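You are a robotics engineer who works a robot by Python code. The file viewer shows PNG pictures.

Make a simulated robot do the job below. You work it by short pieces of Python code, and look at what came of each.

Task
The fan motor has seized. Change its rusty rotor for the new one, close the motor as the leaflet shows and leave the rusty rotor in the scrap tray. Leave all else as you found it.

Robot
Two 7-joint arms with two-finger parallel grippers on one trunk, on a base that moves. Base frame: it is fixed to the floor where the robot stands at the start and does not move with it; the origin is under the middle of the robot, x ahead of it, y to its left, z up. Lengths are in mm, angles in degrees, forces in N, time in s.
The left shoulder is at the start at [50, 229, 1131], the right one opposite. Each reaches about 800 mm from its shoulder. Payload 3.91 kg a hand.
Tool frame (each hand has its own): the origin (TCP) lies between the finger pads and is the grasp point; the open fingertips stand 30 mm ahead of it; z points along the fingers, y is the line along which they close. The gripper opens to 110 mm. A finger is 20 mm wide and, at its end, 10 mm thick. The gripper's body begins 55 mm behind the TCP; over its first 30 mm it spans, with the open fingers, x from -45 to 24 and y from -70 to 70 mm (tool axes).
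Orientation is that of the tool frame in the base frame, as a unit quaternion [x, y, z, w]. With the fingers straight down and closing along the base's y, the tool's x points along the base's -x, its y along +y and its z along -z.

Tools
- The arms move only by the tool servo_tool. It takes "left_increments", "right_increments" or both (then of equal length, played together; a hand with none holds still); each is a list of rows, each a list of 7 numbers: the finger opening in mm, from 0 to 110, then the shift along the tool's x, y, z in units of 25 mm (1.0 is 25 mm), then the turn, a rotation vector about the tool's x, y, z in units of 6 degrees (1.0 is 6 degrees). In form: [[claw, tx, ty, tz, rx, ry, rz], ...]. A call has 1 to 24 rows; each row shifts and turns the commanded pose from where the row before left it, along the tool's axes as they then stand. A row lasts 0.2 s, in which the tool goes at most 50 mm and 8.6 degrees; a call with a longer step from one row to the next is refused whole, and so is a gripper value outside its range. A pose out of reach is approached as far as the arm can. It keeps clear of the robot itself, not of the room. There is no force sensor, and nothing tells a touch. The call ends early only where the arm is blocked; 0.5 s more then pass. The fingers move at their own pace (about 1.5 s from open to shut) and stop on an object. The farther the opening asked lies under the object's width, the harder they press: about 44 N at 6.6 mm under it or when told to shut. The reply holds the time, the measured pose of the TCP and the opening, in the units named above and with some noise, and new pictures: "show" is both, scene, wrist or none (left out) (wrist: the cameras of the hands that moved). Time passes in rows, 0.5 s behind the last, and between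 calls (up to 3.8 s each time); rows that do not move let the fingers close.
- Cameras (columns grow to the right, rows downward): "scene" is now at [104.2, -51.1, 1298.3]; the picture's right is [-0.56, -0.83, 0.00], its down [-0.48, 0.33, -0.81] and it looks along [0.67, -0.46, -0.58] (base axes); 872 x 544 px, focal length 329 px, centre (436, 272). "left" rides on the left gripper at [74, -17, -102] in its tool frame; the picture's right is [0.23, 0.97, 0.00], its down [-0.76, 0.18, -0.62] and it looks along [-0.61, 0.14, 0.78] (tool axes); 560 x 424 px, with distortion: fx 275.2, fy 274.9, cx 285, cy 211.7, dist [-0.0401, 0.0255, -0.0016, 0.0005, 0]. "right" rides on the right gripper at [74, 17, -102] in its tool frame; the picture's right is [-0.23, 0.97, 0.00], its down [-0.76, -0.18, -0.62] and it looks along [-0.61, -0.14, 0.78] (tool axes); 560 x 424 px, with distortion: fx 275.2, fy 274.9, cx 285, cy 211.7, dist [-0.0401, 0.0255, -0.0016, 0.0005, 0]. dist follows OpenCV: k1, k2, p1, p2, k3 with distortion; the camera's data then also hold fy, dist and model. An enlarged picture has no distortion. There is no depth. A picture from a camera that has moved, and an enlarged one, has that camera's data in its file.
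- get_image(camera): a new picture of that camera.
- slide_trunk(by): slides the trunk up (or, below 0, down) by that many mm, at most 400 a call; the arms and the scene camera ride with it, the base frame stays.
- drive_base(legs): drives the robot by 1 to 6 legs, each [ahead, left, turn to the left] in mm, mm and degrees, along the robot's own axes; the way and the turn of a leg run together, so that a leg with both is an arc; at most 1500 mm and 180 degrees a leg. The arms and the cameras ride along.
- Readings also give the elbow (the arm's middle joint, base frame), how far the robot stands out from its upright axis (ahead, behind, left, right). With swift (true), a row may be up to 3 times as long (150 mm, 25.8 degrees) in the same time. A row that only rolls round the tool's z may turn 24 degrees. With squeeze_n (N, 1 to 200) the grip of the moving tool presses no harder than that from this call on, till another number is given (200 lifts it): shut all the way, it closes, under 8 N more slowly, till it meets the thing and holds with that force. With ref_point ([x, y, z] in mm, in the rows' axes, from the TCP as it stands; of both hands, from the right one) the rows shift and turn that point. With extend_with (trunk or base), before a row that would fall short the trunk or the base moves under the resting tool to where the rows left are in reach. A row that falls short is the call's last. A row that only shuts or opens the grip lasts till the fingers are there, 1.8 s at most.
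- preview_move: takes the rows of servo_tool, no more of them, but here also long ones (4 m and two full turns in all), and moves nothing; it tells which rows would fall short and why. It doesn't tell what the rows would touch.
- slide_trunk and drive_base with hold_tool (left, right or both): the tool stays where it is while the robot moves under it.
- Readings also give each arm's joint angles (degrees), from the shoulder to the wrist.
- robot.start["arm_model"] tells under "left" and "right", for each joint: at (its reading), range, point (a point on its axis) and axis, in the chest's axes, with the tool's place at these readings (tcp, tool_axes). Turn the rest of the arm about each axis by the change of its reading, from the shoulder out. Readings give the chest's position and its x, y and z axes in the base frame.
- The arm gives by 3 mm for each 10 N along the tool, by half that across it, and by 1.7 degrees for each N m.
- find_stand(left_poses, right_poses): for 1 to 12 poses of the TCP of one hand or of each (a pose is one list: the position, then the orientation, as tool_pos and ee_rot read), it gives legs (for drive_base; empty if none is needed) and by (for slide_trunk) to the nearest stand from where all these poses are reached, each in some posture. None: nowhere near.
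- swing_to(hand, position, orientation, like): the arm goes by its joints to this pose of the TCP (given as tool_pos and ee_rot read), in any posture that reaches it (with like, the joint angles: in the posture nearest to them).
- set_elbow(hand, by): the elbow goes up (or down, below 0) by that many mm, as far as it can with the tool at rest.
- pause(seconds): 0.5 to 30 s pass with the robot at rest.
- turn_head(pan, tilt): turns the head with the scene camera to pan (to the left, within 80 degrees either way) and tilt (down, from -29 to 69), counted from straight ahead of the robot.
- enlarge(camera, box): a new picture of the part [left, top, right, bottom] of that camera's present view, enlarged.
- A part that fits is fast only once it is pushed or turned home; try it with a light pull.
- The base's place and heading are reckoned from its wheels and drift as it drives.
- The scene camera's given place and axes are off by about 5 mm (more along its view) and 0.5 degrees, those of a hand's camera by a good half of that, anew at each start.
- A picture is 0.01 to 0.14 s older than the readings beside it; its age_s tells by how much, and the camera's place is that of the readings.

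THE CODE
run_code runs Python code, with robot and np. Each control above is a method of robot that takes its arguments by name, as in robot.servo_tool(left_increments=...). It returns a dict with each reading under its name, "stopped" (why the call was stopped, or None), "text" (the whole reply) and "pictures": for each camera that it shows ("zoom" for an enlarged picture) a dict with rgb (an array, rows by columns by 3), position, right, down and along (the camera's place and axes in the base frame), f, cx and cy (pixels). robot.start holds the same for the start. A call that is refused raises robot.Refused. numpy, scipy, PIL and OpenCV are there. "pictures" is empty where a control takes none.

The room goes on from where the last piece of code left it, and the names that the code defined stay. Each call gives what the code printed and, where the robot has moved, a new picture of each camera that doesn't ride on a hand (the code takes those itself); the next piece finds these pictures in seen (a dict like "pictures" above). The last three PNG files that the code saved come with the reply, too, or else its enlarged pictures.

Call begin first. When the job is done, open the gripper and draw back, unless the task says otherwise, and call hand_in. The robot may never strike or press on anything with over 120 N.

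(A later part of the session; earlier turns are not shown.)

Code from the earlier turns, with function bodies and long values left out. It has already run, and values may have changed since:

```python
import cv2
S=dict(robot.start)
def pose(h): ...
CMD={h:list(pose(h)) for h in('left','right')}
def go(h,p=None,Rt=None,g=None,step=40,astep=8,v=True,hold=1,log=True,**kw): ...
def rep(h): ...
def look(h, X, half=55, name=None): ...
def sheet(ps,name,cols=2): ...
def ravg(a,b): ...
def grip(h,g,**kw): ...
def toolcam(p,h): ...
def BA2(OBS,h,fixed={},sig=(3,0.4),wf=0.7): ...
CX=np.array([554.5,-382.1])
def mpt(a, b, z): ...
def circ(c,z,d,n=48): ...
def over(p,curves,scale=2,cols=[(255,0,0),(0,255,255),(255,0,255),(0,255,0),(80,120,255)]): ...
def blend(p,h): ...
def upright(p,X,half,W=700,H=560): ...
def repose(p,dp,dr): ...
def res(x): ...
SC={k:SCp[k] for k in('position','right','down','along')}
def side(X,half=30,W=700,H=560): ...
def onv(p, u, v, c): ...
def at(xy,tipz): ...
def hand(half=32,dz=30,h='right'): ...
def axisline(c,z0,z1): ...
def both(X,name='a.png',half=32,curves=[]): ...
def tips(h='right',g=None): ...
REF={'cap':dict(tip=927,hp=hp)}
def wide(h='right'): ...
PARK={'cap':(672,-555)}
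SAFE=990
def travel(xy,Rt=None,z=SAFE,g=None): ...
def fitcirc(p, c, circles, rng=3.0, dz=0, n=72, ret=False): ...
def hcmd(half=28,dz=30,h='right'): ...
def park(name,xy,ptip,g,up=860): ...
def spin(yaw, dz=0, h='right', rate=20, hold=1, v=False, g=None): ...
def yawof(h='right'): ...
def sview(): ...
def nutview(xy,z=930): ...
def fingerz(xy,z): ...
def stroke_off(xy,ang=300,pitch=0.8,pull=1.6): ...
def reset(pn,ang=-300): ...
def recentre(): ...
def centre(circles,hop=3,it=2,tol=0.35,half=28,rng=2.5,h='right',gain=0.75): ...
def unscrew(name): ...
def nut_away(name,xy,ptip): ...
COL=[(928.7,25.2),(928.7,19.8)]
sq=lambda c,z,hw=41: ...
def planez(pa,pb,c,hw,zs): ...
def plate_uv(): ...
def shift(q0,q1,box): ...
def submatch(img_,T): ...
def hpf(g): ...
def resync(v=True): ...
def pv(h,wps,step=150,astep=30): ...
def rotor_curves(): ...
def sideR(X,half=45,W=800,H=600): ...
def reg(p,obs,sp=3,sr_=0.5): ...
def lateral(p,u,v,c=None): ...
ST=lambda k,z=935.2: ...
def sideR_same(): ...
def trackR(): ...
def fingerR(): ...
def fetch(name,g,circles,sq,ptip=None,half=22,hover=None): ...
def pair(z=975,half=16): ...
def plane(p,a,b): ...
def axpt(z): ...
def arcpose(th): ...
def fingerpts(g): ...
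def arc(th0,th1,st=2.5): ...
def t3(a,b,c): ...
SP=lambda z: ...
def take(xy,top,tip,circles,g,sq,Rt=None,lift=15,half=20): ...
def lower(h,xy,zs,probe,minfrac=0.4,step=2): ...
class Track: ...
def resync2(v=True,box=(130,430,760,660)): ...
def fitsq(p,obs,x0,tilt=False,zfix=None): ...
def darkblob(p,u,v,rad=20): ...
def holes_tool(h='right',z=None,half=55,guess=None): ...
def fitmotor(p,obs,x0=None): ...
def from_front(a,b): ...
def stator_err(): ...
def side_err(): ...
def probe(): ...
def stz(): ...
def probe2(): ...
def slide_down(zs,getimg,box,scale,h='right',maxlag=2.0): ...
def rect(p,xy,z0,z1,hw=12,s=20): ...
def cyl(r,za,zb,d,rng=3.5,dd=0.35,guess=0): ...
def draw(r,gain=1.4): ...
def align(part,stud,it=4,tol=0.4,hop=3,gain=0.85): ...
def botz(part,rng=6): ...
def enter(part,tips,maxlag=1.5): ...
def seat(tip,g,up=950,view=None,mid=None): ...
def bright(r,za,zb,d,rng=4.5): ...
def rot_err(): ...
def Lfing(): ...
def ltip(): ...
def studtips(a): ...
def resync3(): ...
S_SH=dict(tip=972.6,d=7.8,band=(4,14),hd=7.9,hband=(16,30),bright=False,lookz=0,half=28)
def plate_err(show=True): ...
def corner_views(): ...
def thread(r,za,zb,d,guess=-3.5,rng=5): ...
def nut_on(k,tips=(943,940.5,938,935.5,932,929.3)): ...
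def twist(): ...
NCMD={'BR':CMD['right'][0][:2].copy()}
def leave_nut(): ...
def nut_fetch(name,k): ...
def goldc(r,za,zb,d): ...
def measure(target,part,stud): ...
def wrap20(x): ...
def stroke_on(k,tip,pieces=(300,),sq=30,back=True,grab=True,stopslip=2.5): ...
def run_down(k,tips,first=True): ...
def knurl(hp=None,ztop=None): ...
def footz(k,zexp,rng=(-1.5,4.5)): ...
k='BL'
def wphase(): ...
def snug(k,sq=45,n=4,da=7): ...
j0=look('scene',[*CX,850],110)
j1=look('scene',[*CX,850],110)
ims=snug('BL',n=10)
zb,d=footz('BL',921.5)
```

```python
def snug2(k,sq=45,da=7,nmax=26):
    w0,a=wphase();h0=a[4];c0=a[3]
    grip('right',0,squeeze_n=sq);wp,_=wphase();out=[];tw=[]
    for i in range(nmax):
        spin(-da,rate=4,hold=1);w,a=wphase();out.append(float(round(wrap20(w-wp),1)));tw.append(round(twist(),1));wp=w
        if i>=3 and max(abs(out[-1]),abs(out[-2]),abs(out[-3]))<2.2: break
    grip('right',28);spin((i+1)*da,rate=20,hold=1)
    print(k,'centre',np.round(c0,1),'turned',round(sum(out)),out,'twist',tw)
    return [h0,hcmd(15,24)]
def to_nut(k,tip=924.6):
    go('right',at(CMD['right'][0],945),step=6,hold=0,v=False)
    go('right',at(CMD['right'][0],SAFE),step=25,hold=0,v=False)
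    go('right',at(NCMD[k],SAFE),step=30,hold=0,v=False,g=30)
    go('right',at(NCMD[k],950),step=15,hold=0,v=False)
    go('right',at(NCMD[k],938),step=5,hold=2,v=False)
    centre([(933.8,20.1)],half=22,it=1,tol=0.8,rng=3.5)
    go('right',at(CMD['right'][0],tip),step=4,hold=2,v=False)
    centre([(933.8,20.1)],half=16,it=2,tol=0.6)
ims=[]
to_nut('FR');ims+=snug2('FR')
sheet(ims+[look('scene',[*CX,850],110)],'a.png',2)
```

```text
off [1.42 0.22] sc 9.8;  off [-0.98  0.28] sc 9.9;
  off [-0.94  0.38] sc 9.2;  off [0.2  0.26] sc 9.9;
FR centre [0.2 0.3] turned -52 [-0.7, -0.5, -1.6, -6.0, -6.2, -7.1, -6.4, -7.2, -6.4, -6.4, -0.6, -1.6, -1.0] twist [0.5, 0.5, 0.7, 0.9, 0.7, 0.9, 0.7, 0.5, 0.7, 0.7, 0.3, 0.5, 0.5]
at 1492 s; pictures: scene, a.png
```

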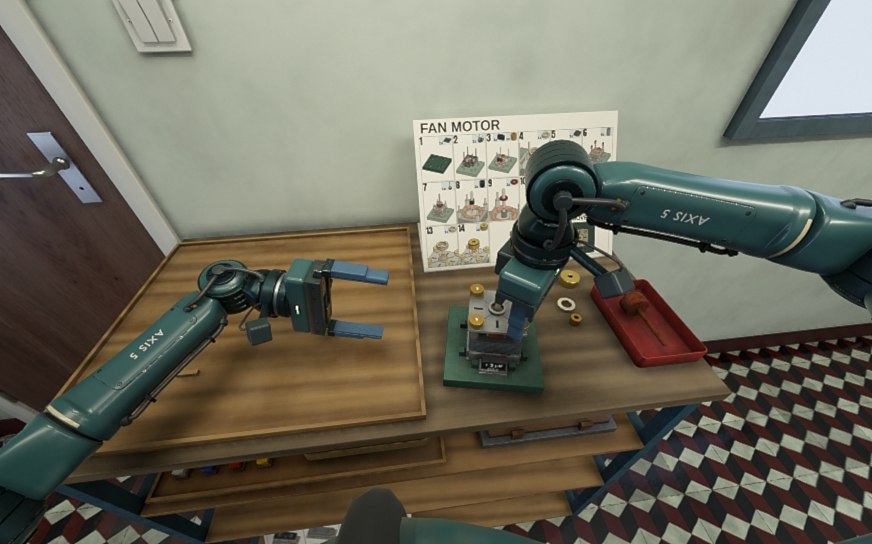

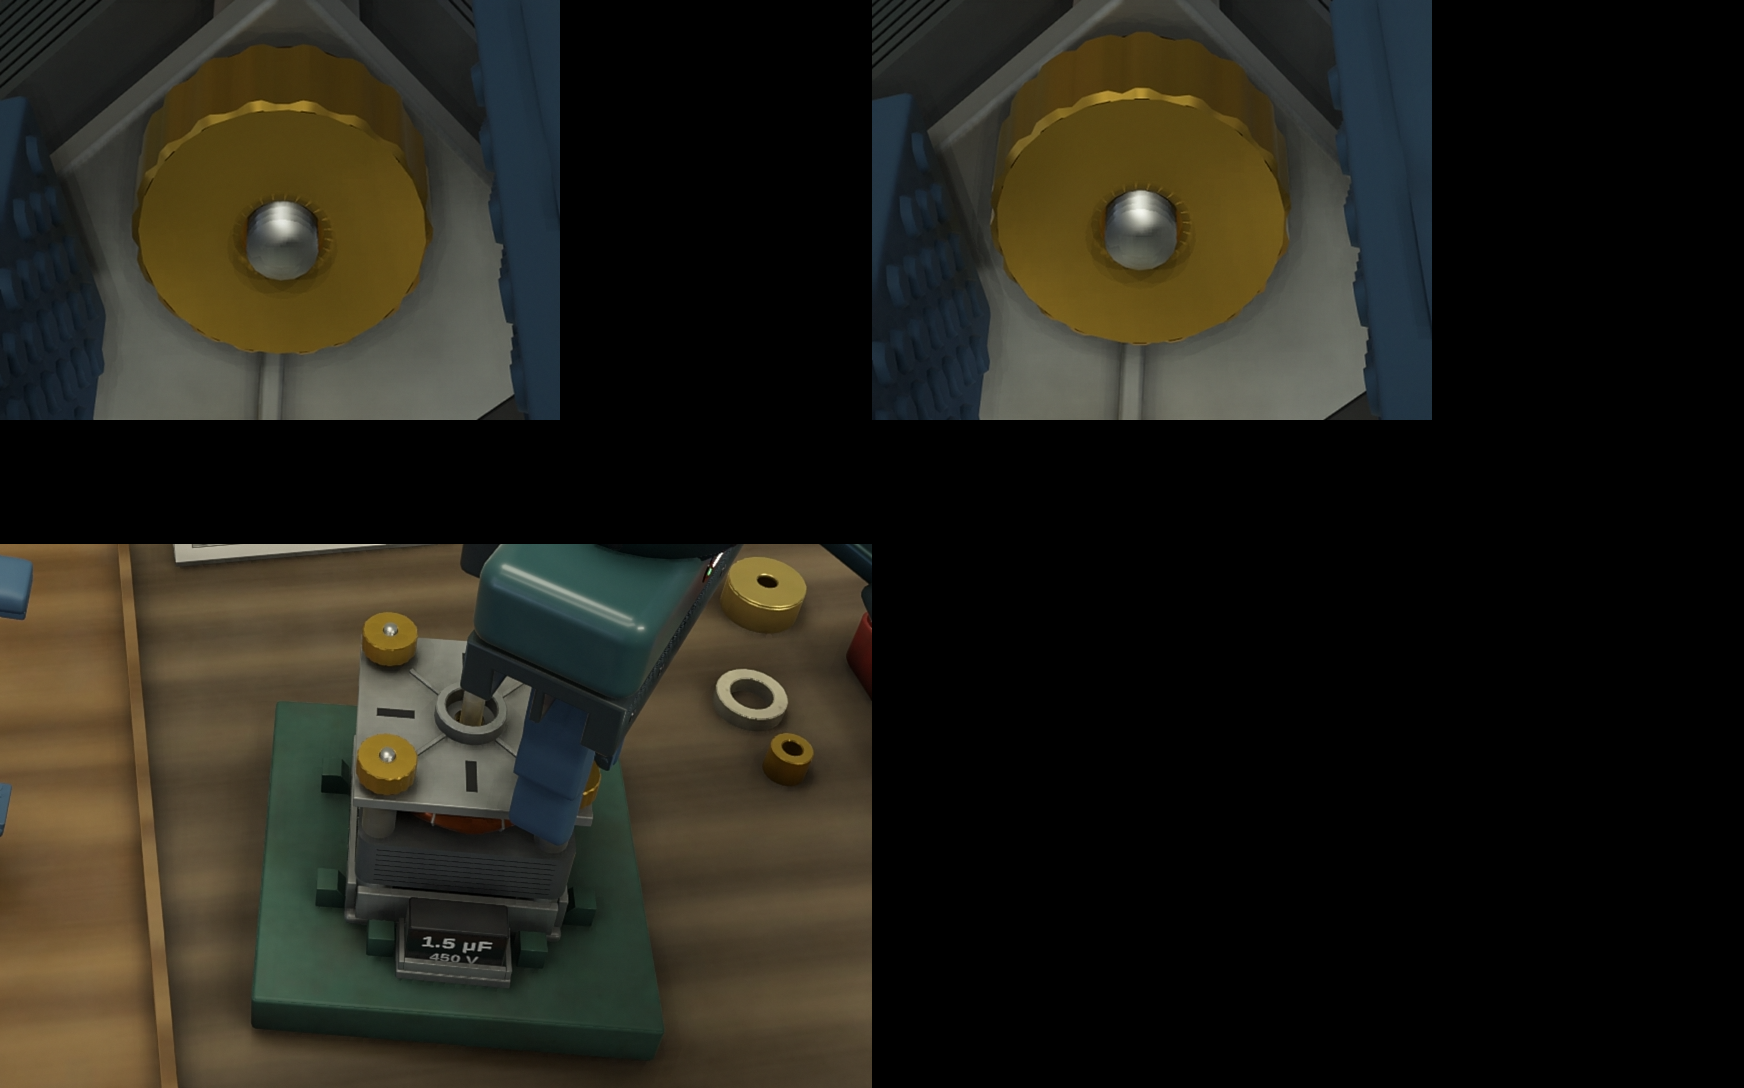

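```python
def snug2(k,sq=45,da=7,nmax=36,nslip=8):
    w0,a=wphase();h0=a[4];c0=a[3]
    grip('right',0,squeeze_n=sq);wp,_=wphase();out=[];tw=[];gp=[]
    for i in range(nmax):
        spin(-da,rate=4,hold=1);w,a=wphase();out.append(float(round(wrap20(w-wp),1)));tw.append(round(twist(),1));wp=w;gp.append(S['right_finger_gap'])
        if i>=nslip-1 and max(abs(v) for v in out[-nslip:])<2.5: break
        if tw[-1]>1.5: break
    grip('right',28);spin((i+1)*da,rate=20,hold=1)
    print(k,'centre',np.round(c0,1),'turned',round(sum(out)),out,'\n  twist',tw,'\n  gap',gp)
    return [h0,hcmd(15,24)]
ims=snug2('FR',nmax=16)
sheet(ims,'a.png',2)
```

```text
FR centre [-0.1 -1. ] turned -6 [0.0, -2.1, -0.6, -0.6, 0.1, -0.3, -1.2, -1.4] 
  twist [0.4, 1.1, 1.0, 0.5, 0.3, 0.6, 0.8, 0.7] 
  gap [19.4, 19.5, 19.7, 19.8, 19.5, 19.2, 19.3, 19.7]
at 1500 s; pictures: scene, a.png
```

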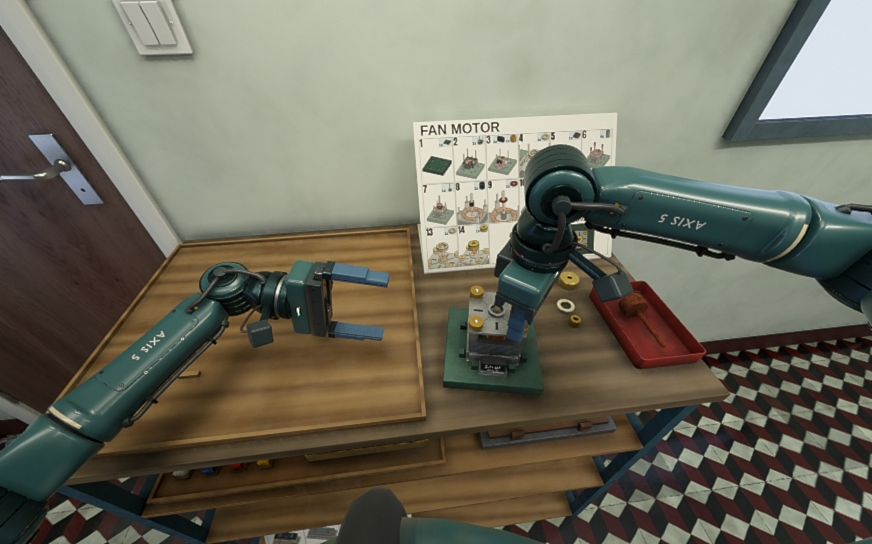

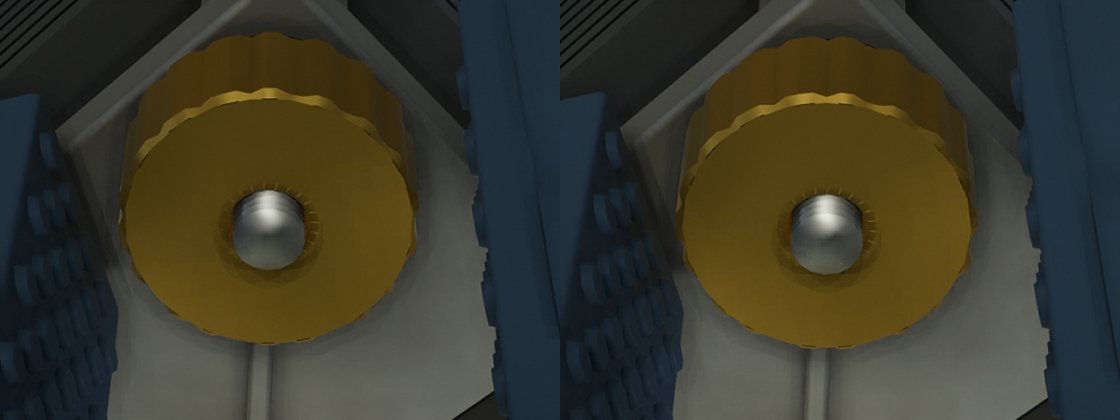

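```python
ims=[]
to_nut('FL');ims+=snug2('FL',nmax=36,nslip=7)
to_nut('BR');ims+=snug2('BR',nmax=36,nslip=7)
sheet(ims,'a.png',2)
```

```text
off [-0.38 -0.56] sc 8.9;
  off [-0.76 -0.52] sc 7.9;  off [ 0.14 -0.82] sc 8.3;  off [-0.4  -0.58] sc 8.3;
FL centre [-0.4 -0.6] turned -141 [-7.0, -7.4, -6.7, -6.7, -7.2, -6.7, -7.5, -6.9, -7.0, -6.8, -7.2, -6.6, -7.3, -7.0, -7.2, -7.5, -6.5, -6.8, -7.0, -6.7, -1.0, -0.1, 0.8, -0.3, -0.8, 0.1, 0.3] 
  twist [0.3, 0.4, 0.2, 0.4, 0.1, 0.4, 0.5, 0.1, 0.2, 0.4, 0.3, 0.3, 0.3, 0.4, 0.5, 0.5, 0.6, 0.7, 0.6, 0.6, 0.6, 0.9, 0.5, 0.3, 0.9, 0.8, 0.5] 
  gap [19.2, 19.2, 19.2, 19.2, 19.2, 19.2, 19.2, 19.2, 19.2, 19.2, 19.2, 19.2, 19.2, 19.2, 19.2, 19.2, 19.2, 19.2, 19.2, 19.2, 19.3, 19.4, 19.3, 19.5, 19.5, 19.9, 19.9]
  off [ 1.06 -1.82] sc 9.1;  off [-1.04 -0.62] sc 8.4;
  off [-0.7  -0.58] sc 8.3;  off [-0.16 -0.16] sc 8.8;
BR centre [-0.2 -0.1] turned -22 [-7.3, -6.7, -6.9, -1.9, 0.5, 0.4, 0.0, -0.7, 0.2, 0.4] 
  twist [0.3, 0.4, 0.0, 1.0, 0.8, 0.5, 0.4, 1.1, 0.6, 0.5] 
  gap [19.4, 19.4, 19.4, 19.5, 19.8, 19.7, 19.3, 19.4, 20.1, 20.1]
at 1554 s; pictures: scene, a.png
```

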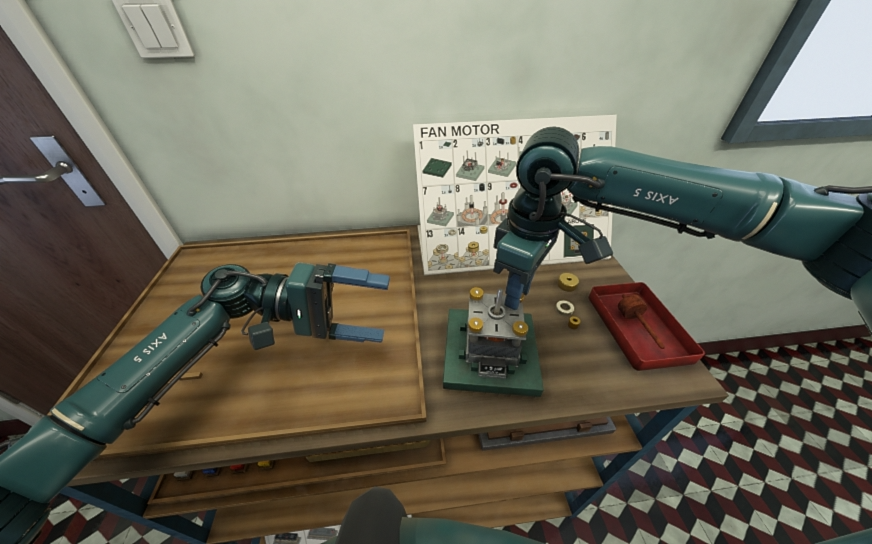

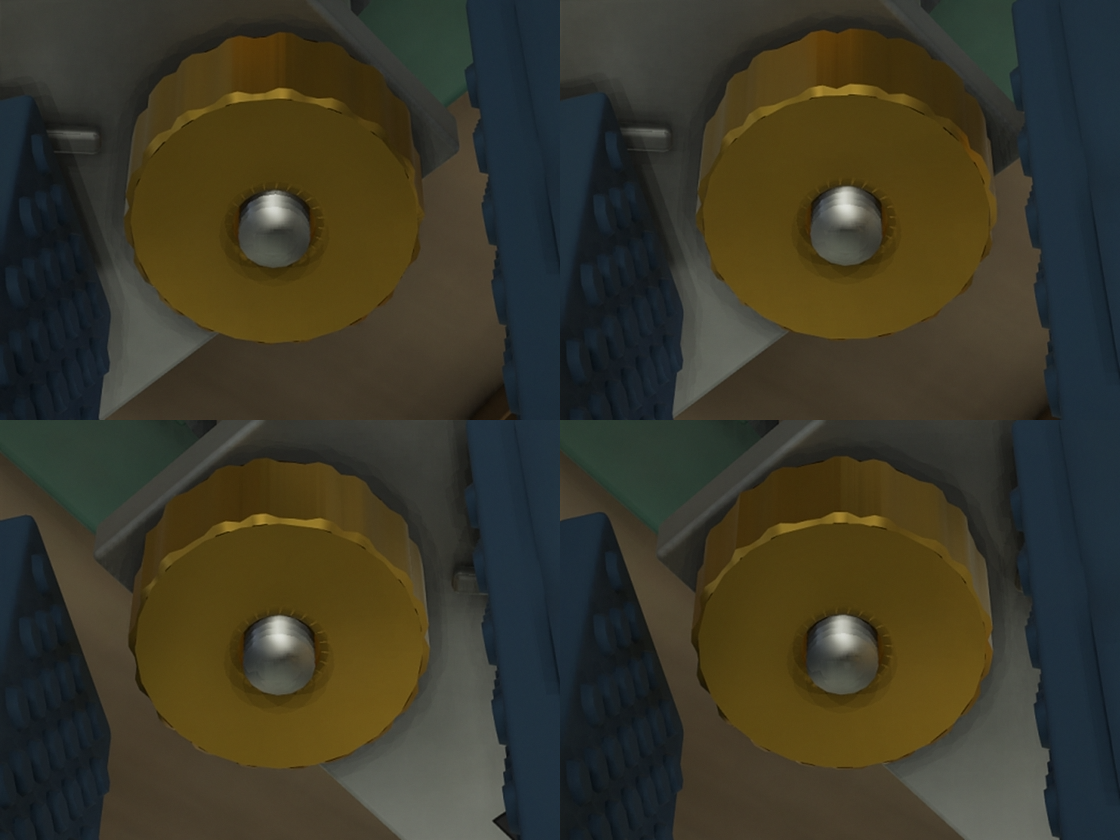

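```python
ims=[]
to_nut('BL');ims+=snug2('BL',nmax=30,nslip=6)
to_nut('FR');ims+=snug2('FR',nmax=30,nslip=6)
sheet(ims,'a.png',2)
```

```text
off [-1.22 -1.16] sc 7.7;  off [-0.56 -0.86] sc 7.8;
  off [0.26 0.02] sc 8.0;
BL centre [ 0.4 -0.1] turned -3 [-2.4, 0.5, -0.8, -0.1, -0.8, 0.7] 
  twist [0.7, 0.5, 0.8, 0.7, 0.4, 0.4] 
  gap [19.4, 19.6, 19.6, 19.6, 19.6, 19.4]
  off [ 0.76 -0.68] sc 9.6;  off [ 0.7  -0.14] sc 9.8;
  off [ 0.08 -0.64] sc 8.7;  off [0.2  0.26] sc 8.3;
FR centre [0.2 0.3] turned -13 [-0.9, -0.6, -1.4, -5.5, -1.4, -0.1, 0.5, -0.5, -1.6, -1.1] 
  twist [0.6, 0.5, 0.9, 1.0, 0.8, 0.7, 0.6, 0.9, 1.0, 0.7] 
  gap [19.4, 19.7, 19.8, 19.8, 19.7, 19.7, 19.4, 19.3, 19.4, 19.7]
at 1588 s; pictures: scene, a.png
```

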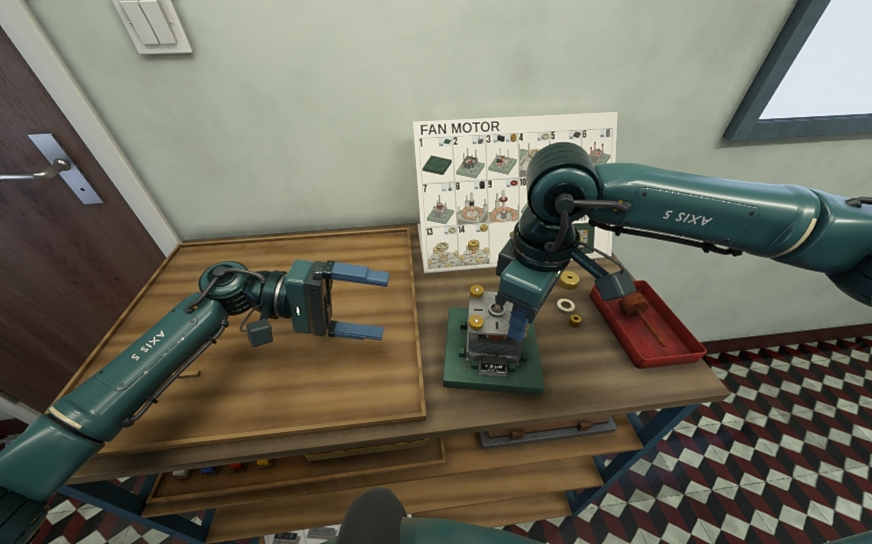

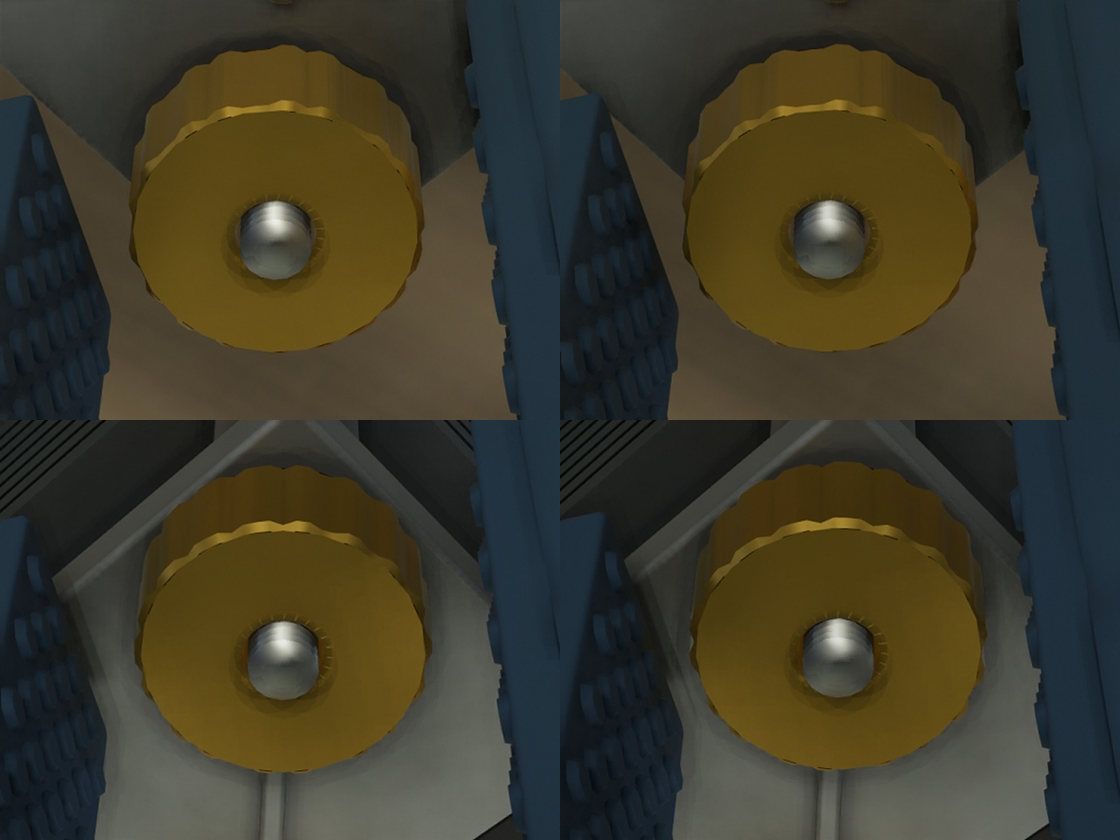

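```python
to_nut('FL');snug2('FL',nmax=30,nslip=5)
to_nut('BR');snug2('BR',nmax=30,nslip=5)
leave_nut()
o=REF['felt_side'];X=onv(o,o['cx'],o['cy'],CX);half=o['cy']/o['f']*np.linalg.norm(X-o['position']);print(X,half,o['rgb'].shape,o['position'],SC['position'])
b=side(X,half,o['rgb'].shape[1],o['rgb'].shape[0])
sheet([b,o],'a.png',2 if o['rgb'].shape[1]<=950 else 1)
```

```text
off [-0.8  -1.34] sc 8.4;  off [-0.56  0.04] sc 7.9;
  off [-0.76 -0.04] sc 6.8;  off [-0.22 -0.34] sc 6.8;
FL centre [-0.2 -0.3] turned -1 [-1.0, 0.1, 0.3, -0.2, -0.4] 
  twist [0.7, 0.1, 0.9, 1.0, 0.6] 
  gap [19.7, 19.3, 19.2, 19.3, 19.7]
  off [-1.04 -2.84] sc 9.0;  off [-0.02 -0.8 ] sc 8.5;
  off [-0.22 -0.46] sc 7.6;
BR centre [-0.2 -0.5] turned -2 [-1.8, -0.1, 0.5, -0.5, -0.6] 
  twist [0.7, 0.4, 0.7, 0.7, 0.6] 
  gap [19.6, 19.2, 19.1, 19.2, 19.6]
[ 554.5 -382.1  935. ] 25.99999999999999 (525, 660, 3) [538.2997051  -81.97427863 969.72984649] [541.23662002 -80.99872041 968.78448011]
at 1620 s; pictures: scene, a.png
```

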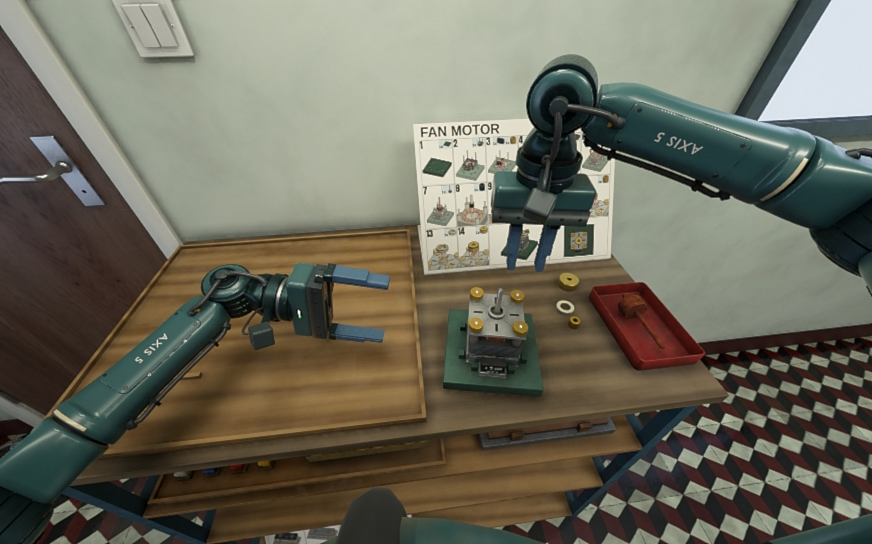

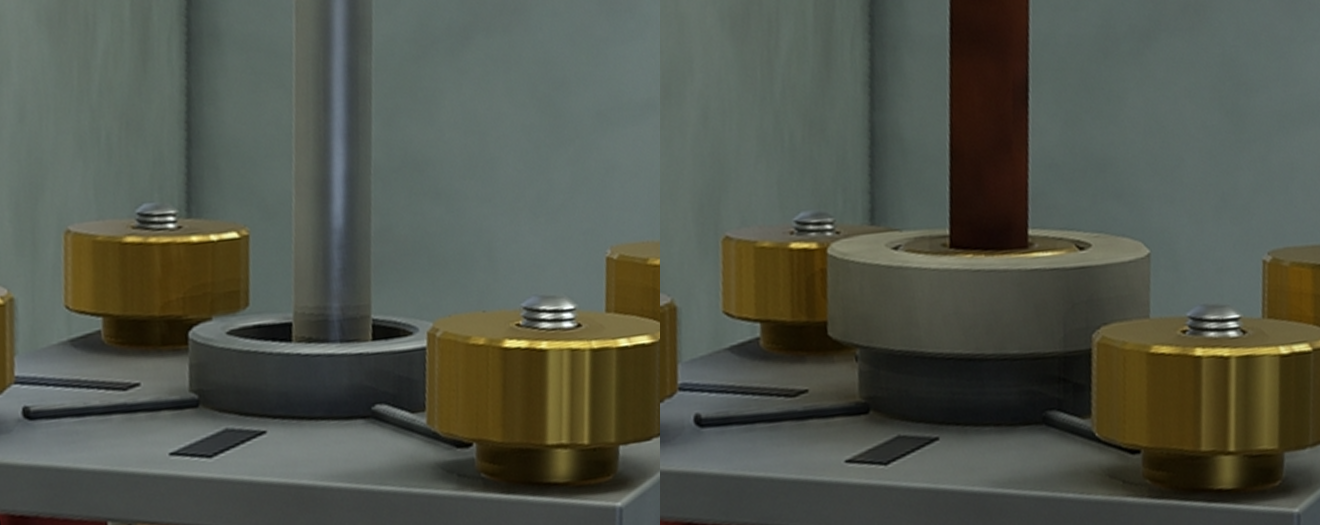

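```python
BU=[(836.4,17.5),(836.4,9.6)]
xy=np.array(PARK['bush'],float)+[-2,-4.3]
travel(xy,g=30)
go('right',at(xy,862),step=30,hold=0,v=False);go('right',at(xy,841),step=8,hold=2,v=False)
centre(BU,half=24,it=1,tol=0.6,rng=4.5)
go('right',at(CMD['right'][0],829.8),step=4,hold=2,v=False)
c,hp=centre(BU,half=18,it=2,tol=0.5)
grip('right',0,squeeze_n=15);rep('right')
go('right',at(CMD['right'][0],848),step=4,hold=1,v=False);h1=hcmd(20)
assert 16<S['right_finger_gap']<19
cB=np.mean(list(NCMD.values()),0);print(cB)
travel(cB,z=1000);go('right',at(cB,987),step=4,hold=2)
P_BU=dict(bot=10.0,d=17.9,band=(1.5,6),circ=[(6.6,17.5),(6.6,9.6)],rin=4.8,gold=True)
e,ims=measure(None,P_BU,S_SH)
sheet([over(hp,[circ(c,*k_) for k_ in BU],1),h1]+ims,'a.png',2)
```

```text
off [-1.8   0.96] sc 9.5;  off [-0.54  0.6 ] sc 9.2;
  off [-0.34  1.76] sc 9.0;  off [ 0.38 -0.52] sc 9.0;  off [-0.4   0.74] sc 9.0;
right cmd [ 579.7 -551.6  859.8] [  0.    0.  -15.5] meas-cmd [0.5 2.9 0.5] [ 0.1 -0.   0.2] gap 17.3 t 1630.3
[ 552.59949548 -384.65174965]
right cmd [ 552.6 -384.7 1017. ] [  0.    0.  -15.5] meas-cmd [2.1 1.  1. ] [ 0.1 -0.   0.2] gap 17.2 t 1636.0
  side -2.25 -1.3 hand 0.02 0.4 -> move [-0.95  0.11]
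at 1636 s; pictures: scene, a.png
```

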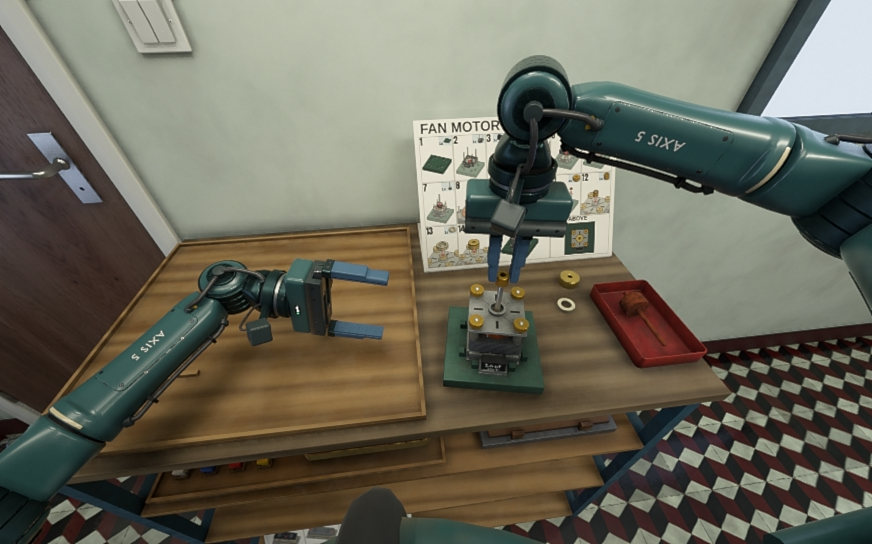

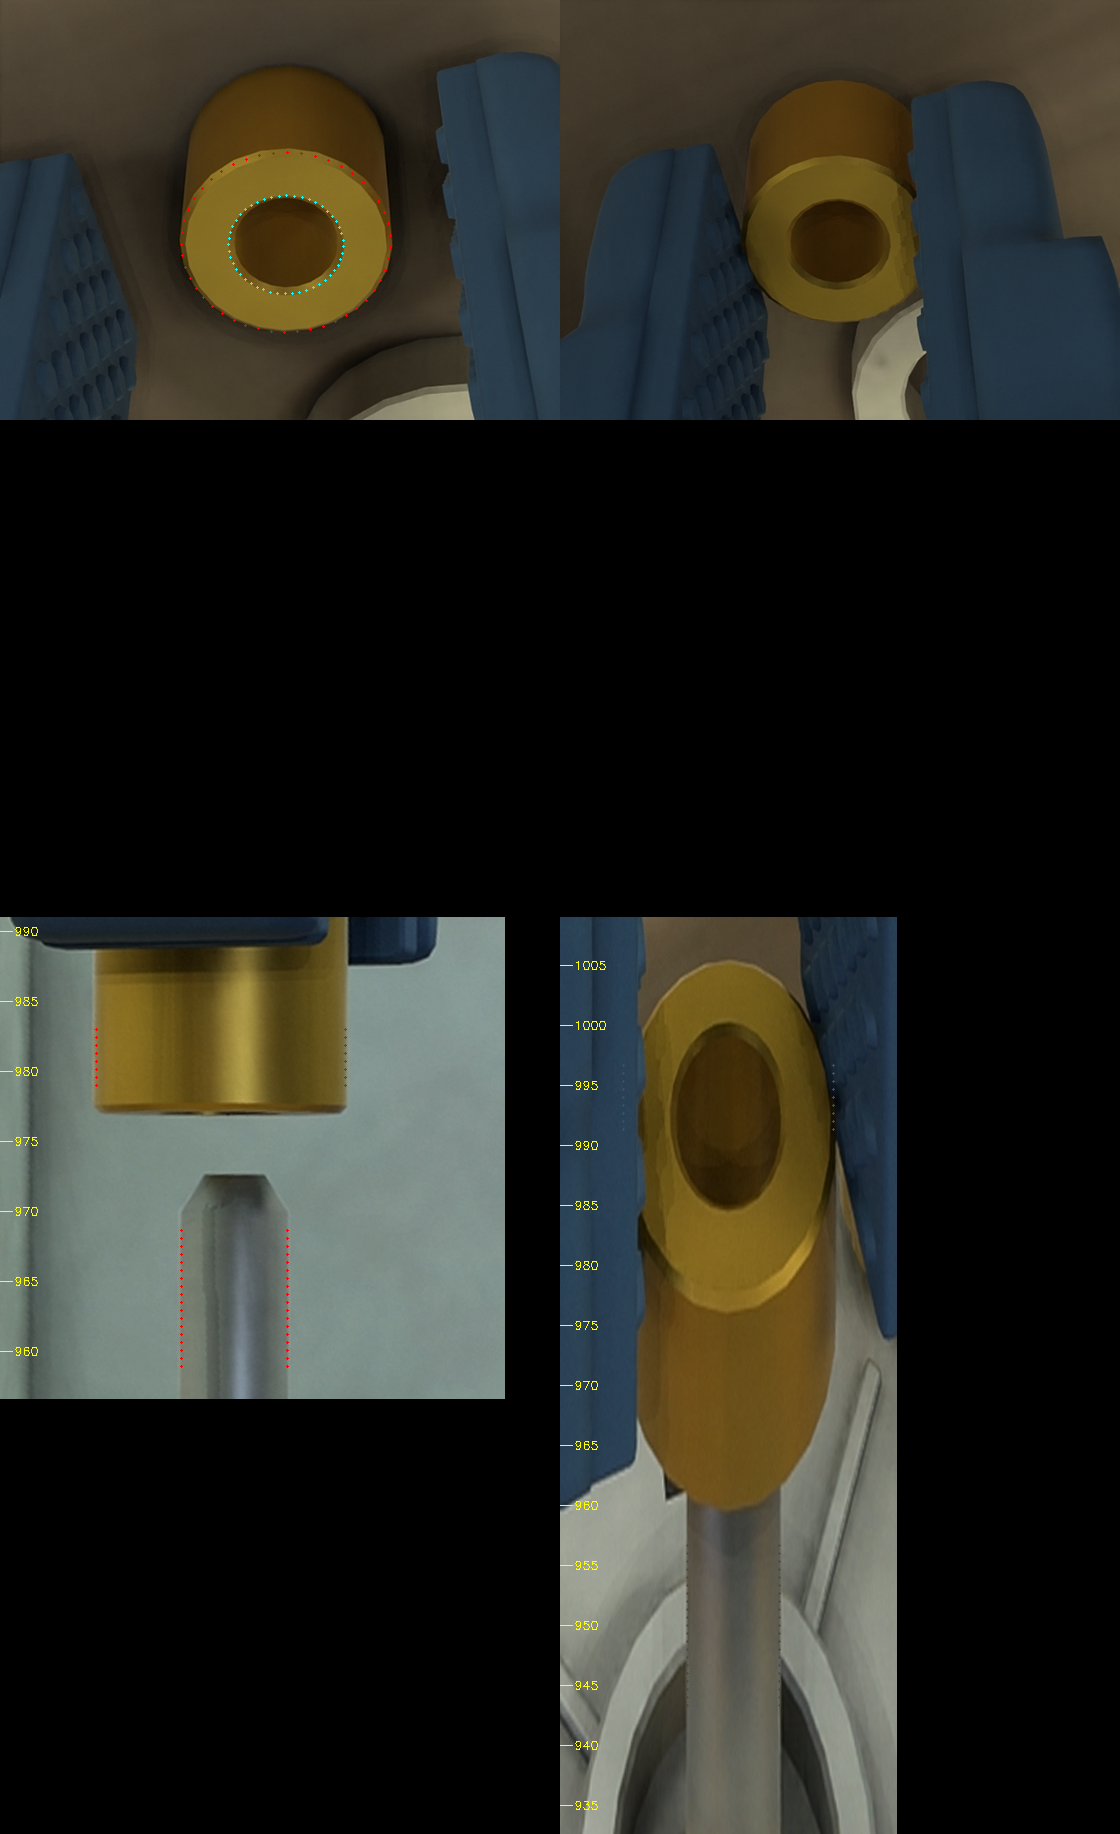

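```python
go('right',CMD['right'][0]+[-0.8,0.1,0],v=False,hold=1)
ok,ims=enter(P_BU,[982,979,976,971]);print(ok)
if ok:
    go('right',at(CMD['right'][0]+[0.5,0.2,0],945),step=5,hold=0,v=False)
    go('right',at(CMD['right'][0],940.5),step=3,hold=2)
    def collar_err():
        p=CMD['right'][0];xy=p[:2].copy();tip=p[2]-30
        sv=side([*xy,930],20,800,560);r1=rect(sv,xy,915,945,20,14)
        a1=goldc(r1,tip-9,tip-5,17.9)
        hp=look('right',[*xy,932],24);c=fitcirc(hp,xy,[(tip+6.6,17.5),(tip+6.6,9.6)]);cc=fitcirc(hp,xy,COL,rng=3)
        print('bush side',a1,'hand: bush',np.round(c-xy,2),'collar',np.round(cc-xy,2))
        return [draw(r1),over(hp,[circ(c,tip+6.6,17.5)]+[circ(cc,*k_) for k_ in COL],1.5)]
    sheet(collar_err(),'a.png')
else: sheet(ims,'a.png',4)
```

```text
tip 982 lag -0.1 [0.  2.5 0.3]
  tip 979 lag 0.5 [1.3 3.6 0.1]
  tip 976 lag -0.3 [0.8 2.2 0.7]
  tip 971 lag -0.8 [1.5 3.5 0.6]
True
right cmd [ 552.3 -384.4  970.5] [  0.    0.  -15.5] meas-cmd [0.9 2.  0.7] [ 0.1 -0.   0.2] gap 17.2 t 1642.1
bush side -4.202631578947375 hand: bush [-0.54  0.3 ] collar [0.6  0.72]
at 1642 s; pictures: scene, a.png
```

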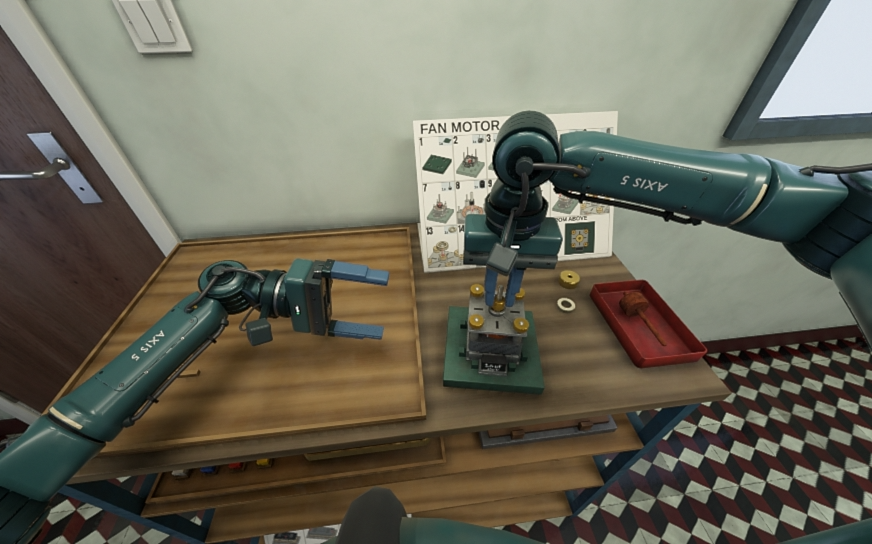

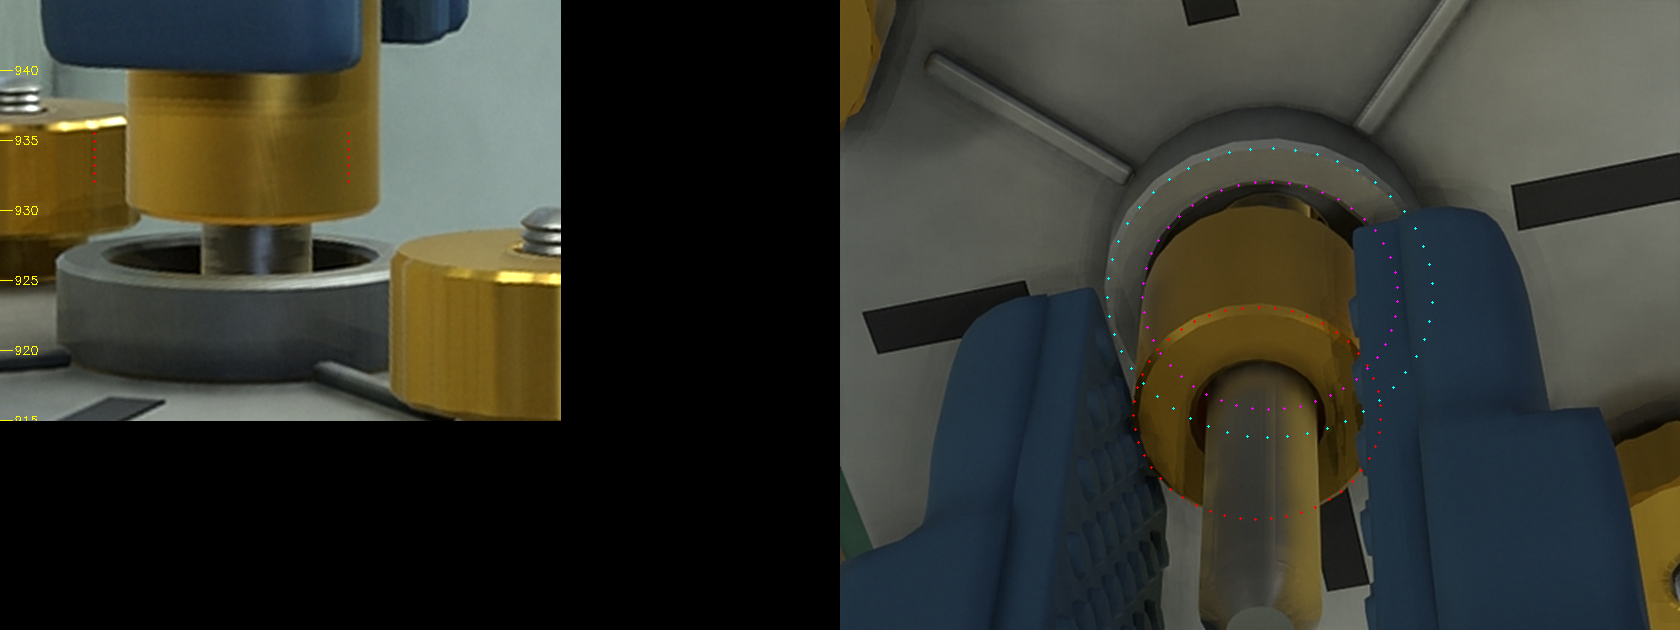

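```python
go('right',CMD['right'][0]+[1.0,0.45,0],v=False,hold=2)
ims=collar_err()[:1]
f0=None
for z in (938,936,933.5,931.3):
    go('right',at(CMD['right'][0],z),step=2,hold=1,v=False);f,q=fingerz(CX,z);f0=f-z if f0 is None else f0
    print(z,round(f-z,1),np.round(pose('right')[0]-CMD['right'][0],1))
    if f-z-f0>1.3: break
ims+=collar_err()
sheet(ims,'a.png',2)
```

```text
bush side -4.577717391304355 hand: bush [-0.54  0.3 ] collar [-0.42  0.  ]
938 -0.4 [0.3 1.9 1.3]
936 -0.7 [0.2 2.7 1.2]
933.5 -1.0 [0.4 1.9 2. ]
931.3 -1.2 [1.4 1.6 0.8]
bush side 4.3249999999999575 hand: bush [-0.66  0.3 ] collar [-0.78 -0.24]
at 1646 s; pictures: scene, a.png
```

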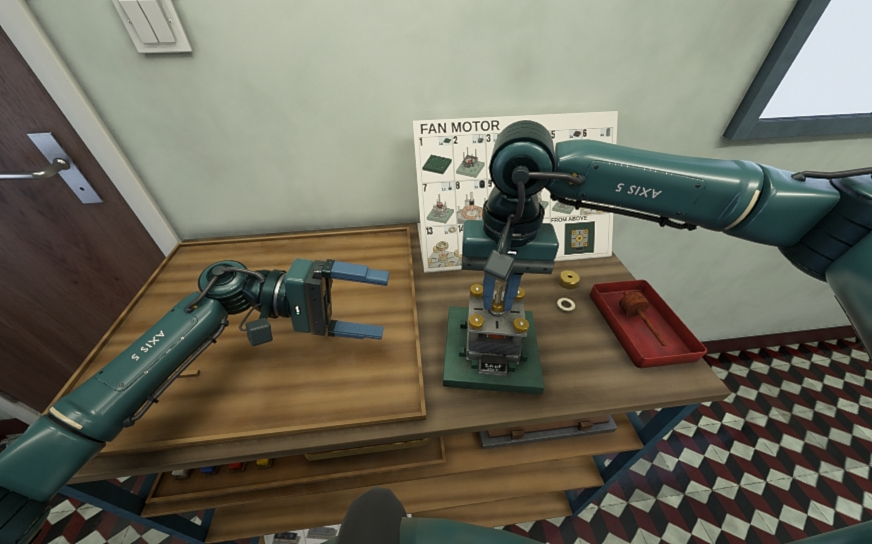

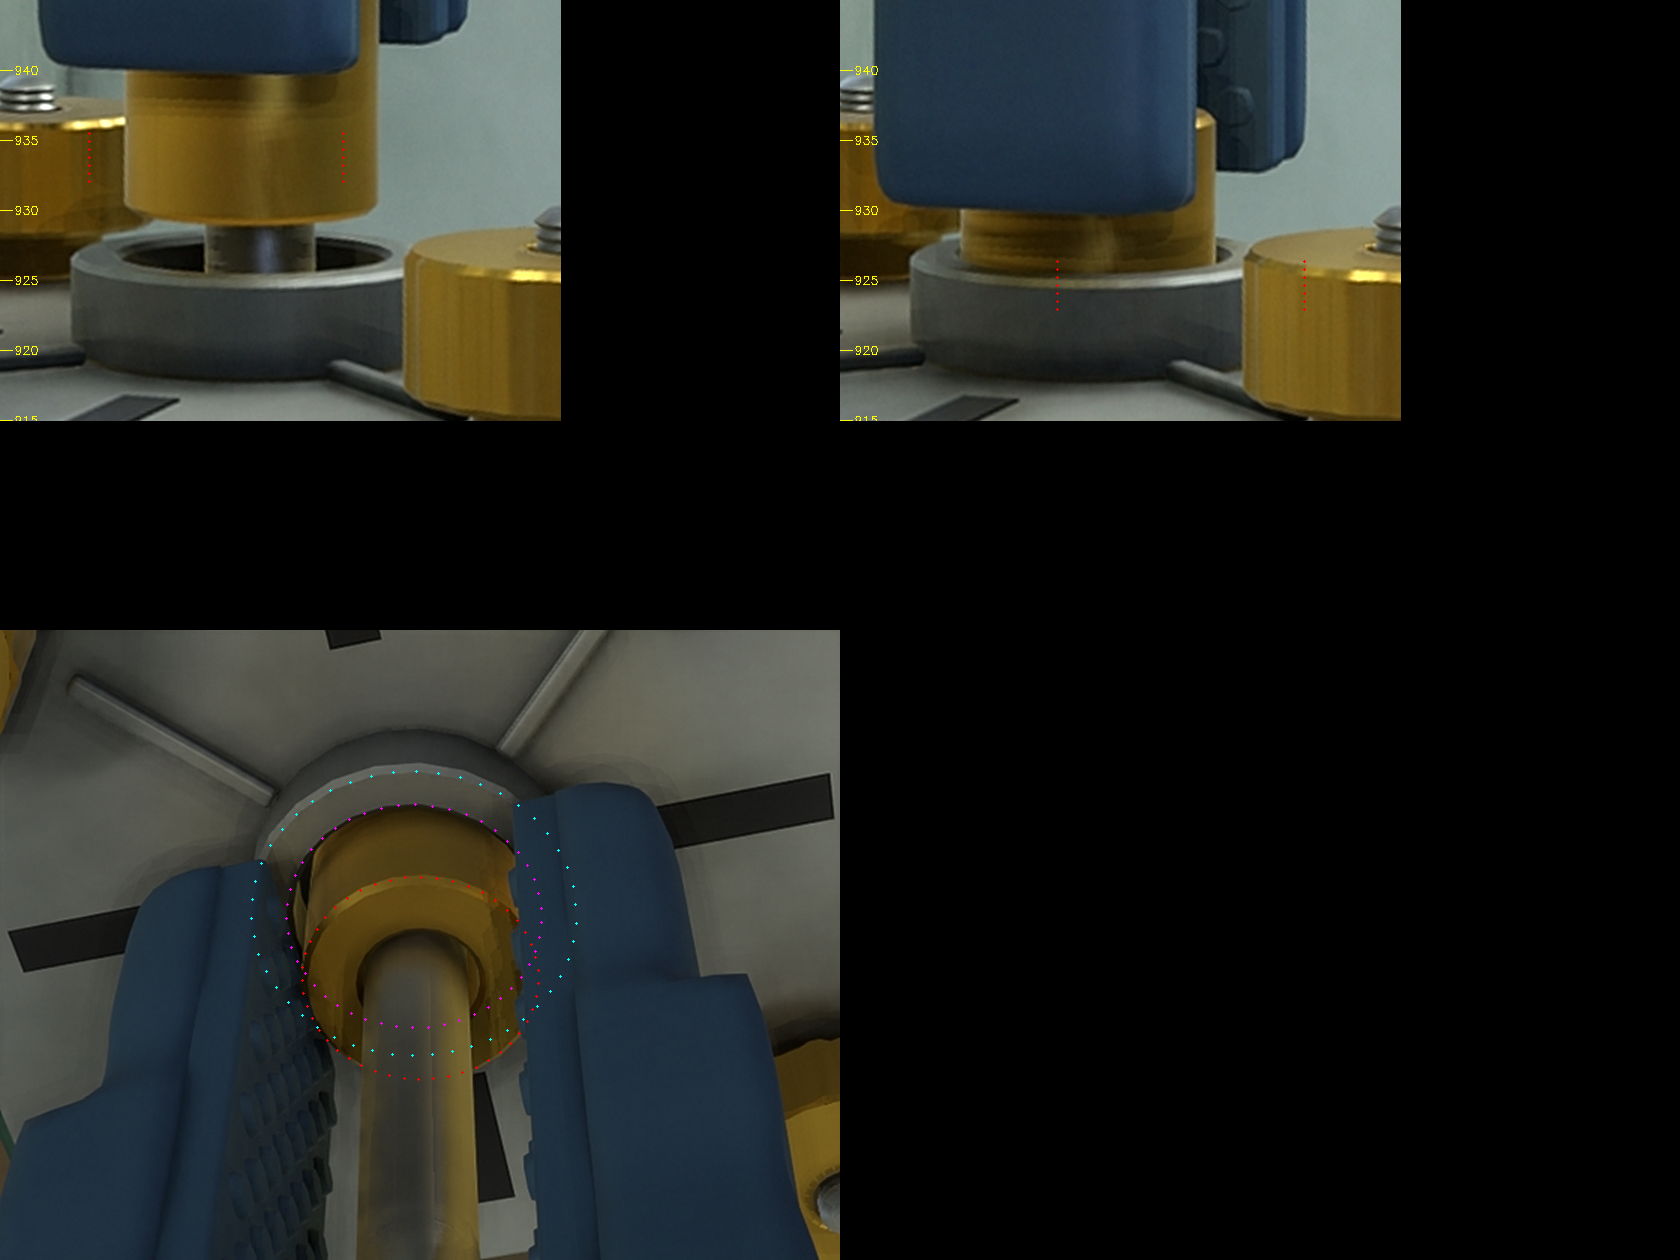

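```python
go('right',at(CMD['right'][0],930.1),step=2,hold=1)
cB=CMD['right'][0][:2].copy()
grip('right',26)
go('right',at(cB,945),step=4,hold=1,v=False)
a=side([*CX,935],26,660,525)
sheet([a,REF['felt_side']],'a.png',2)
```

```text
right cmd [ 553.3 -383.9  960.1] [  0.    0.  -15.5] meas-cmd [1.1 2.3 3.3] [ 0.1 -0.   0.2] gap 17.2 t 1646.1
at 1648 s; pictures: scene, a.png
```

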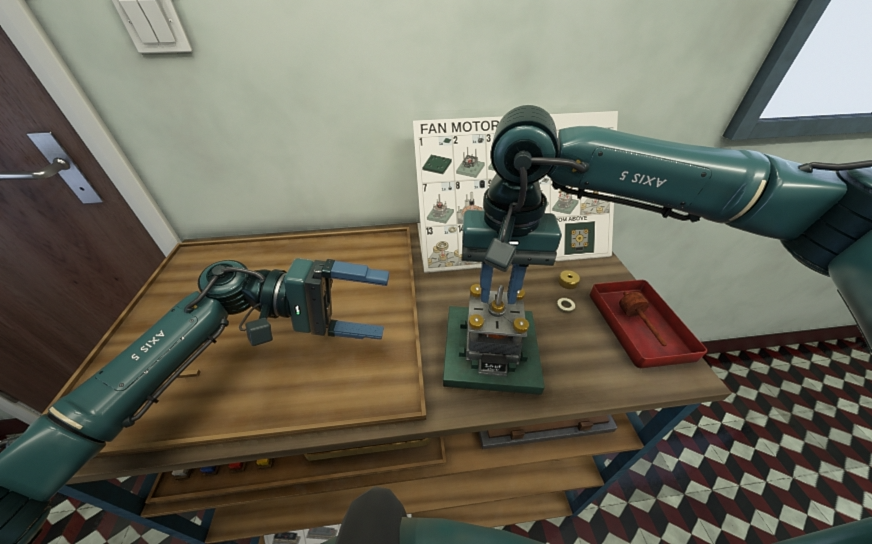

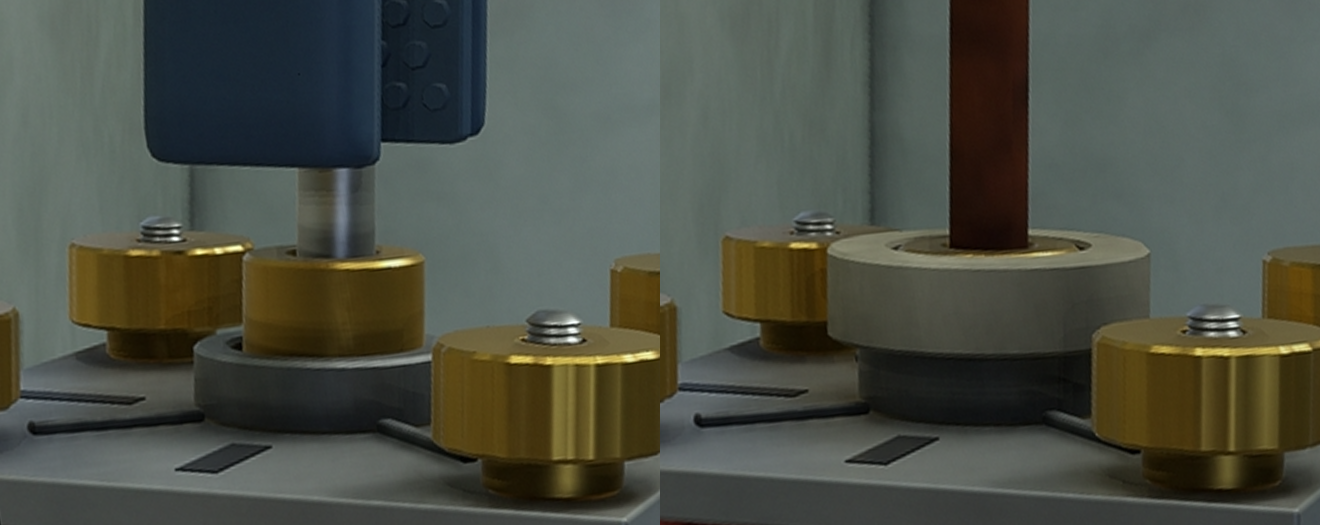

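```python
go('right',at(cB,SAFE),step=12,hold=0,v=False)
FE=[(829,31.4),(829,19.9)]
xy=np.array(PARK['felt'],float)+[-3,-3]
travel(xy,g=44)
go('right',at(xy,858),step=30,hold=0,v=False);go('right',at(xy,834),step=8,hold=2,v=False)
centre(FE,half=28,it=1,tol=0.6,rng=4.5)
go('right',at(CMD['right'][0],820.8),step=4,hold=2,v=False)
c,hp=centre(FE,half=24,it=2,tol=0.5)
grip('right',0,squeeze_n=10);rep('right')
go('right',at(CMD['right'][0],840),step=4,hold=1,v=False);h1=hcmd(26)
assert 29<S['right_finger_gap']<33
travel(cB,z=995);go('right',at(cB,978),step=5,hold=2)
sheet([over(hp,[circ(c,*k_) for k_ in FE],1),h1,hcmd(26),side([*CX,975],20,560,420)],'a.png',2)
```

```text
off [0.12 0.78] sc 12.3;  off [-0.48 -0.3 ] sc 12.9;
  off [-0.7  -1.42] sc 11.4;  off [0.62 0.44] sc 11.5;  off [0.8  0.32] sc 11.6;
right cmd [ 619.  -555.2  850.8] [  0.    0.  -15.5] meas-cmd [ 1.2  3.3 -0.6] [ 0.1 -0.   0.2] gap 31.5 t 1659.9
right cmd [ 553.3 -383.9 1008. ] [  0.    0.  -15.5] meas-cmd [-0.2  1.9 -0.7] [ 0.1 -0.   0.2] gap 31.5 t 1666.5
at 1667 s; pictures: scene, a.png
```

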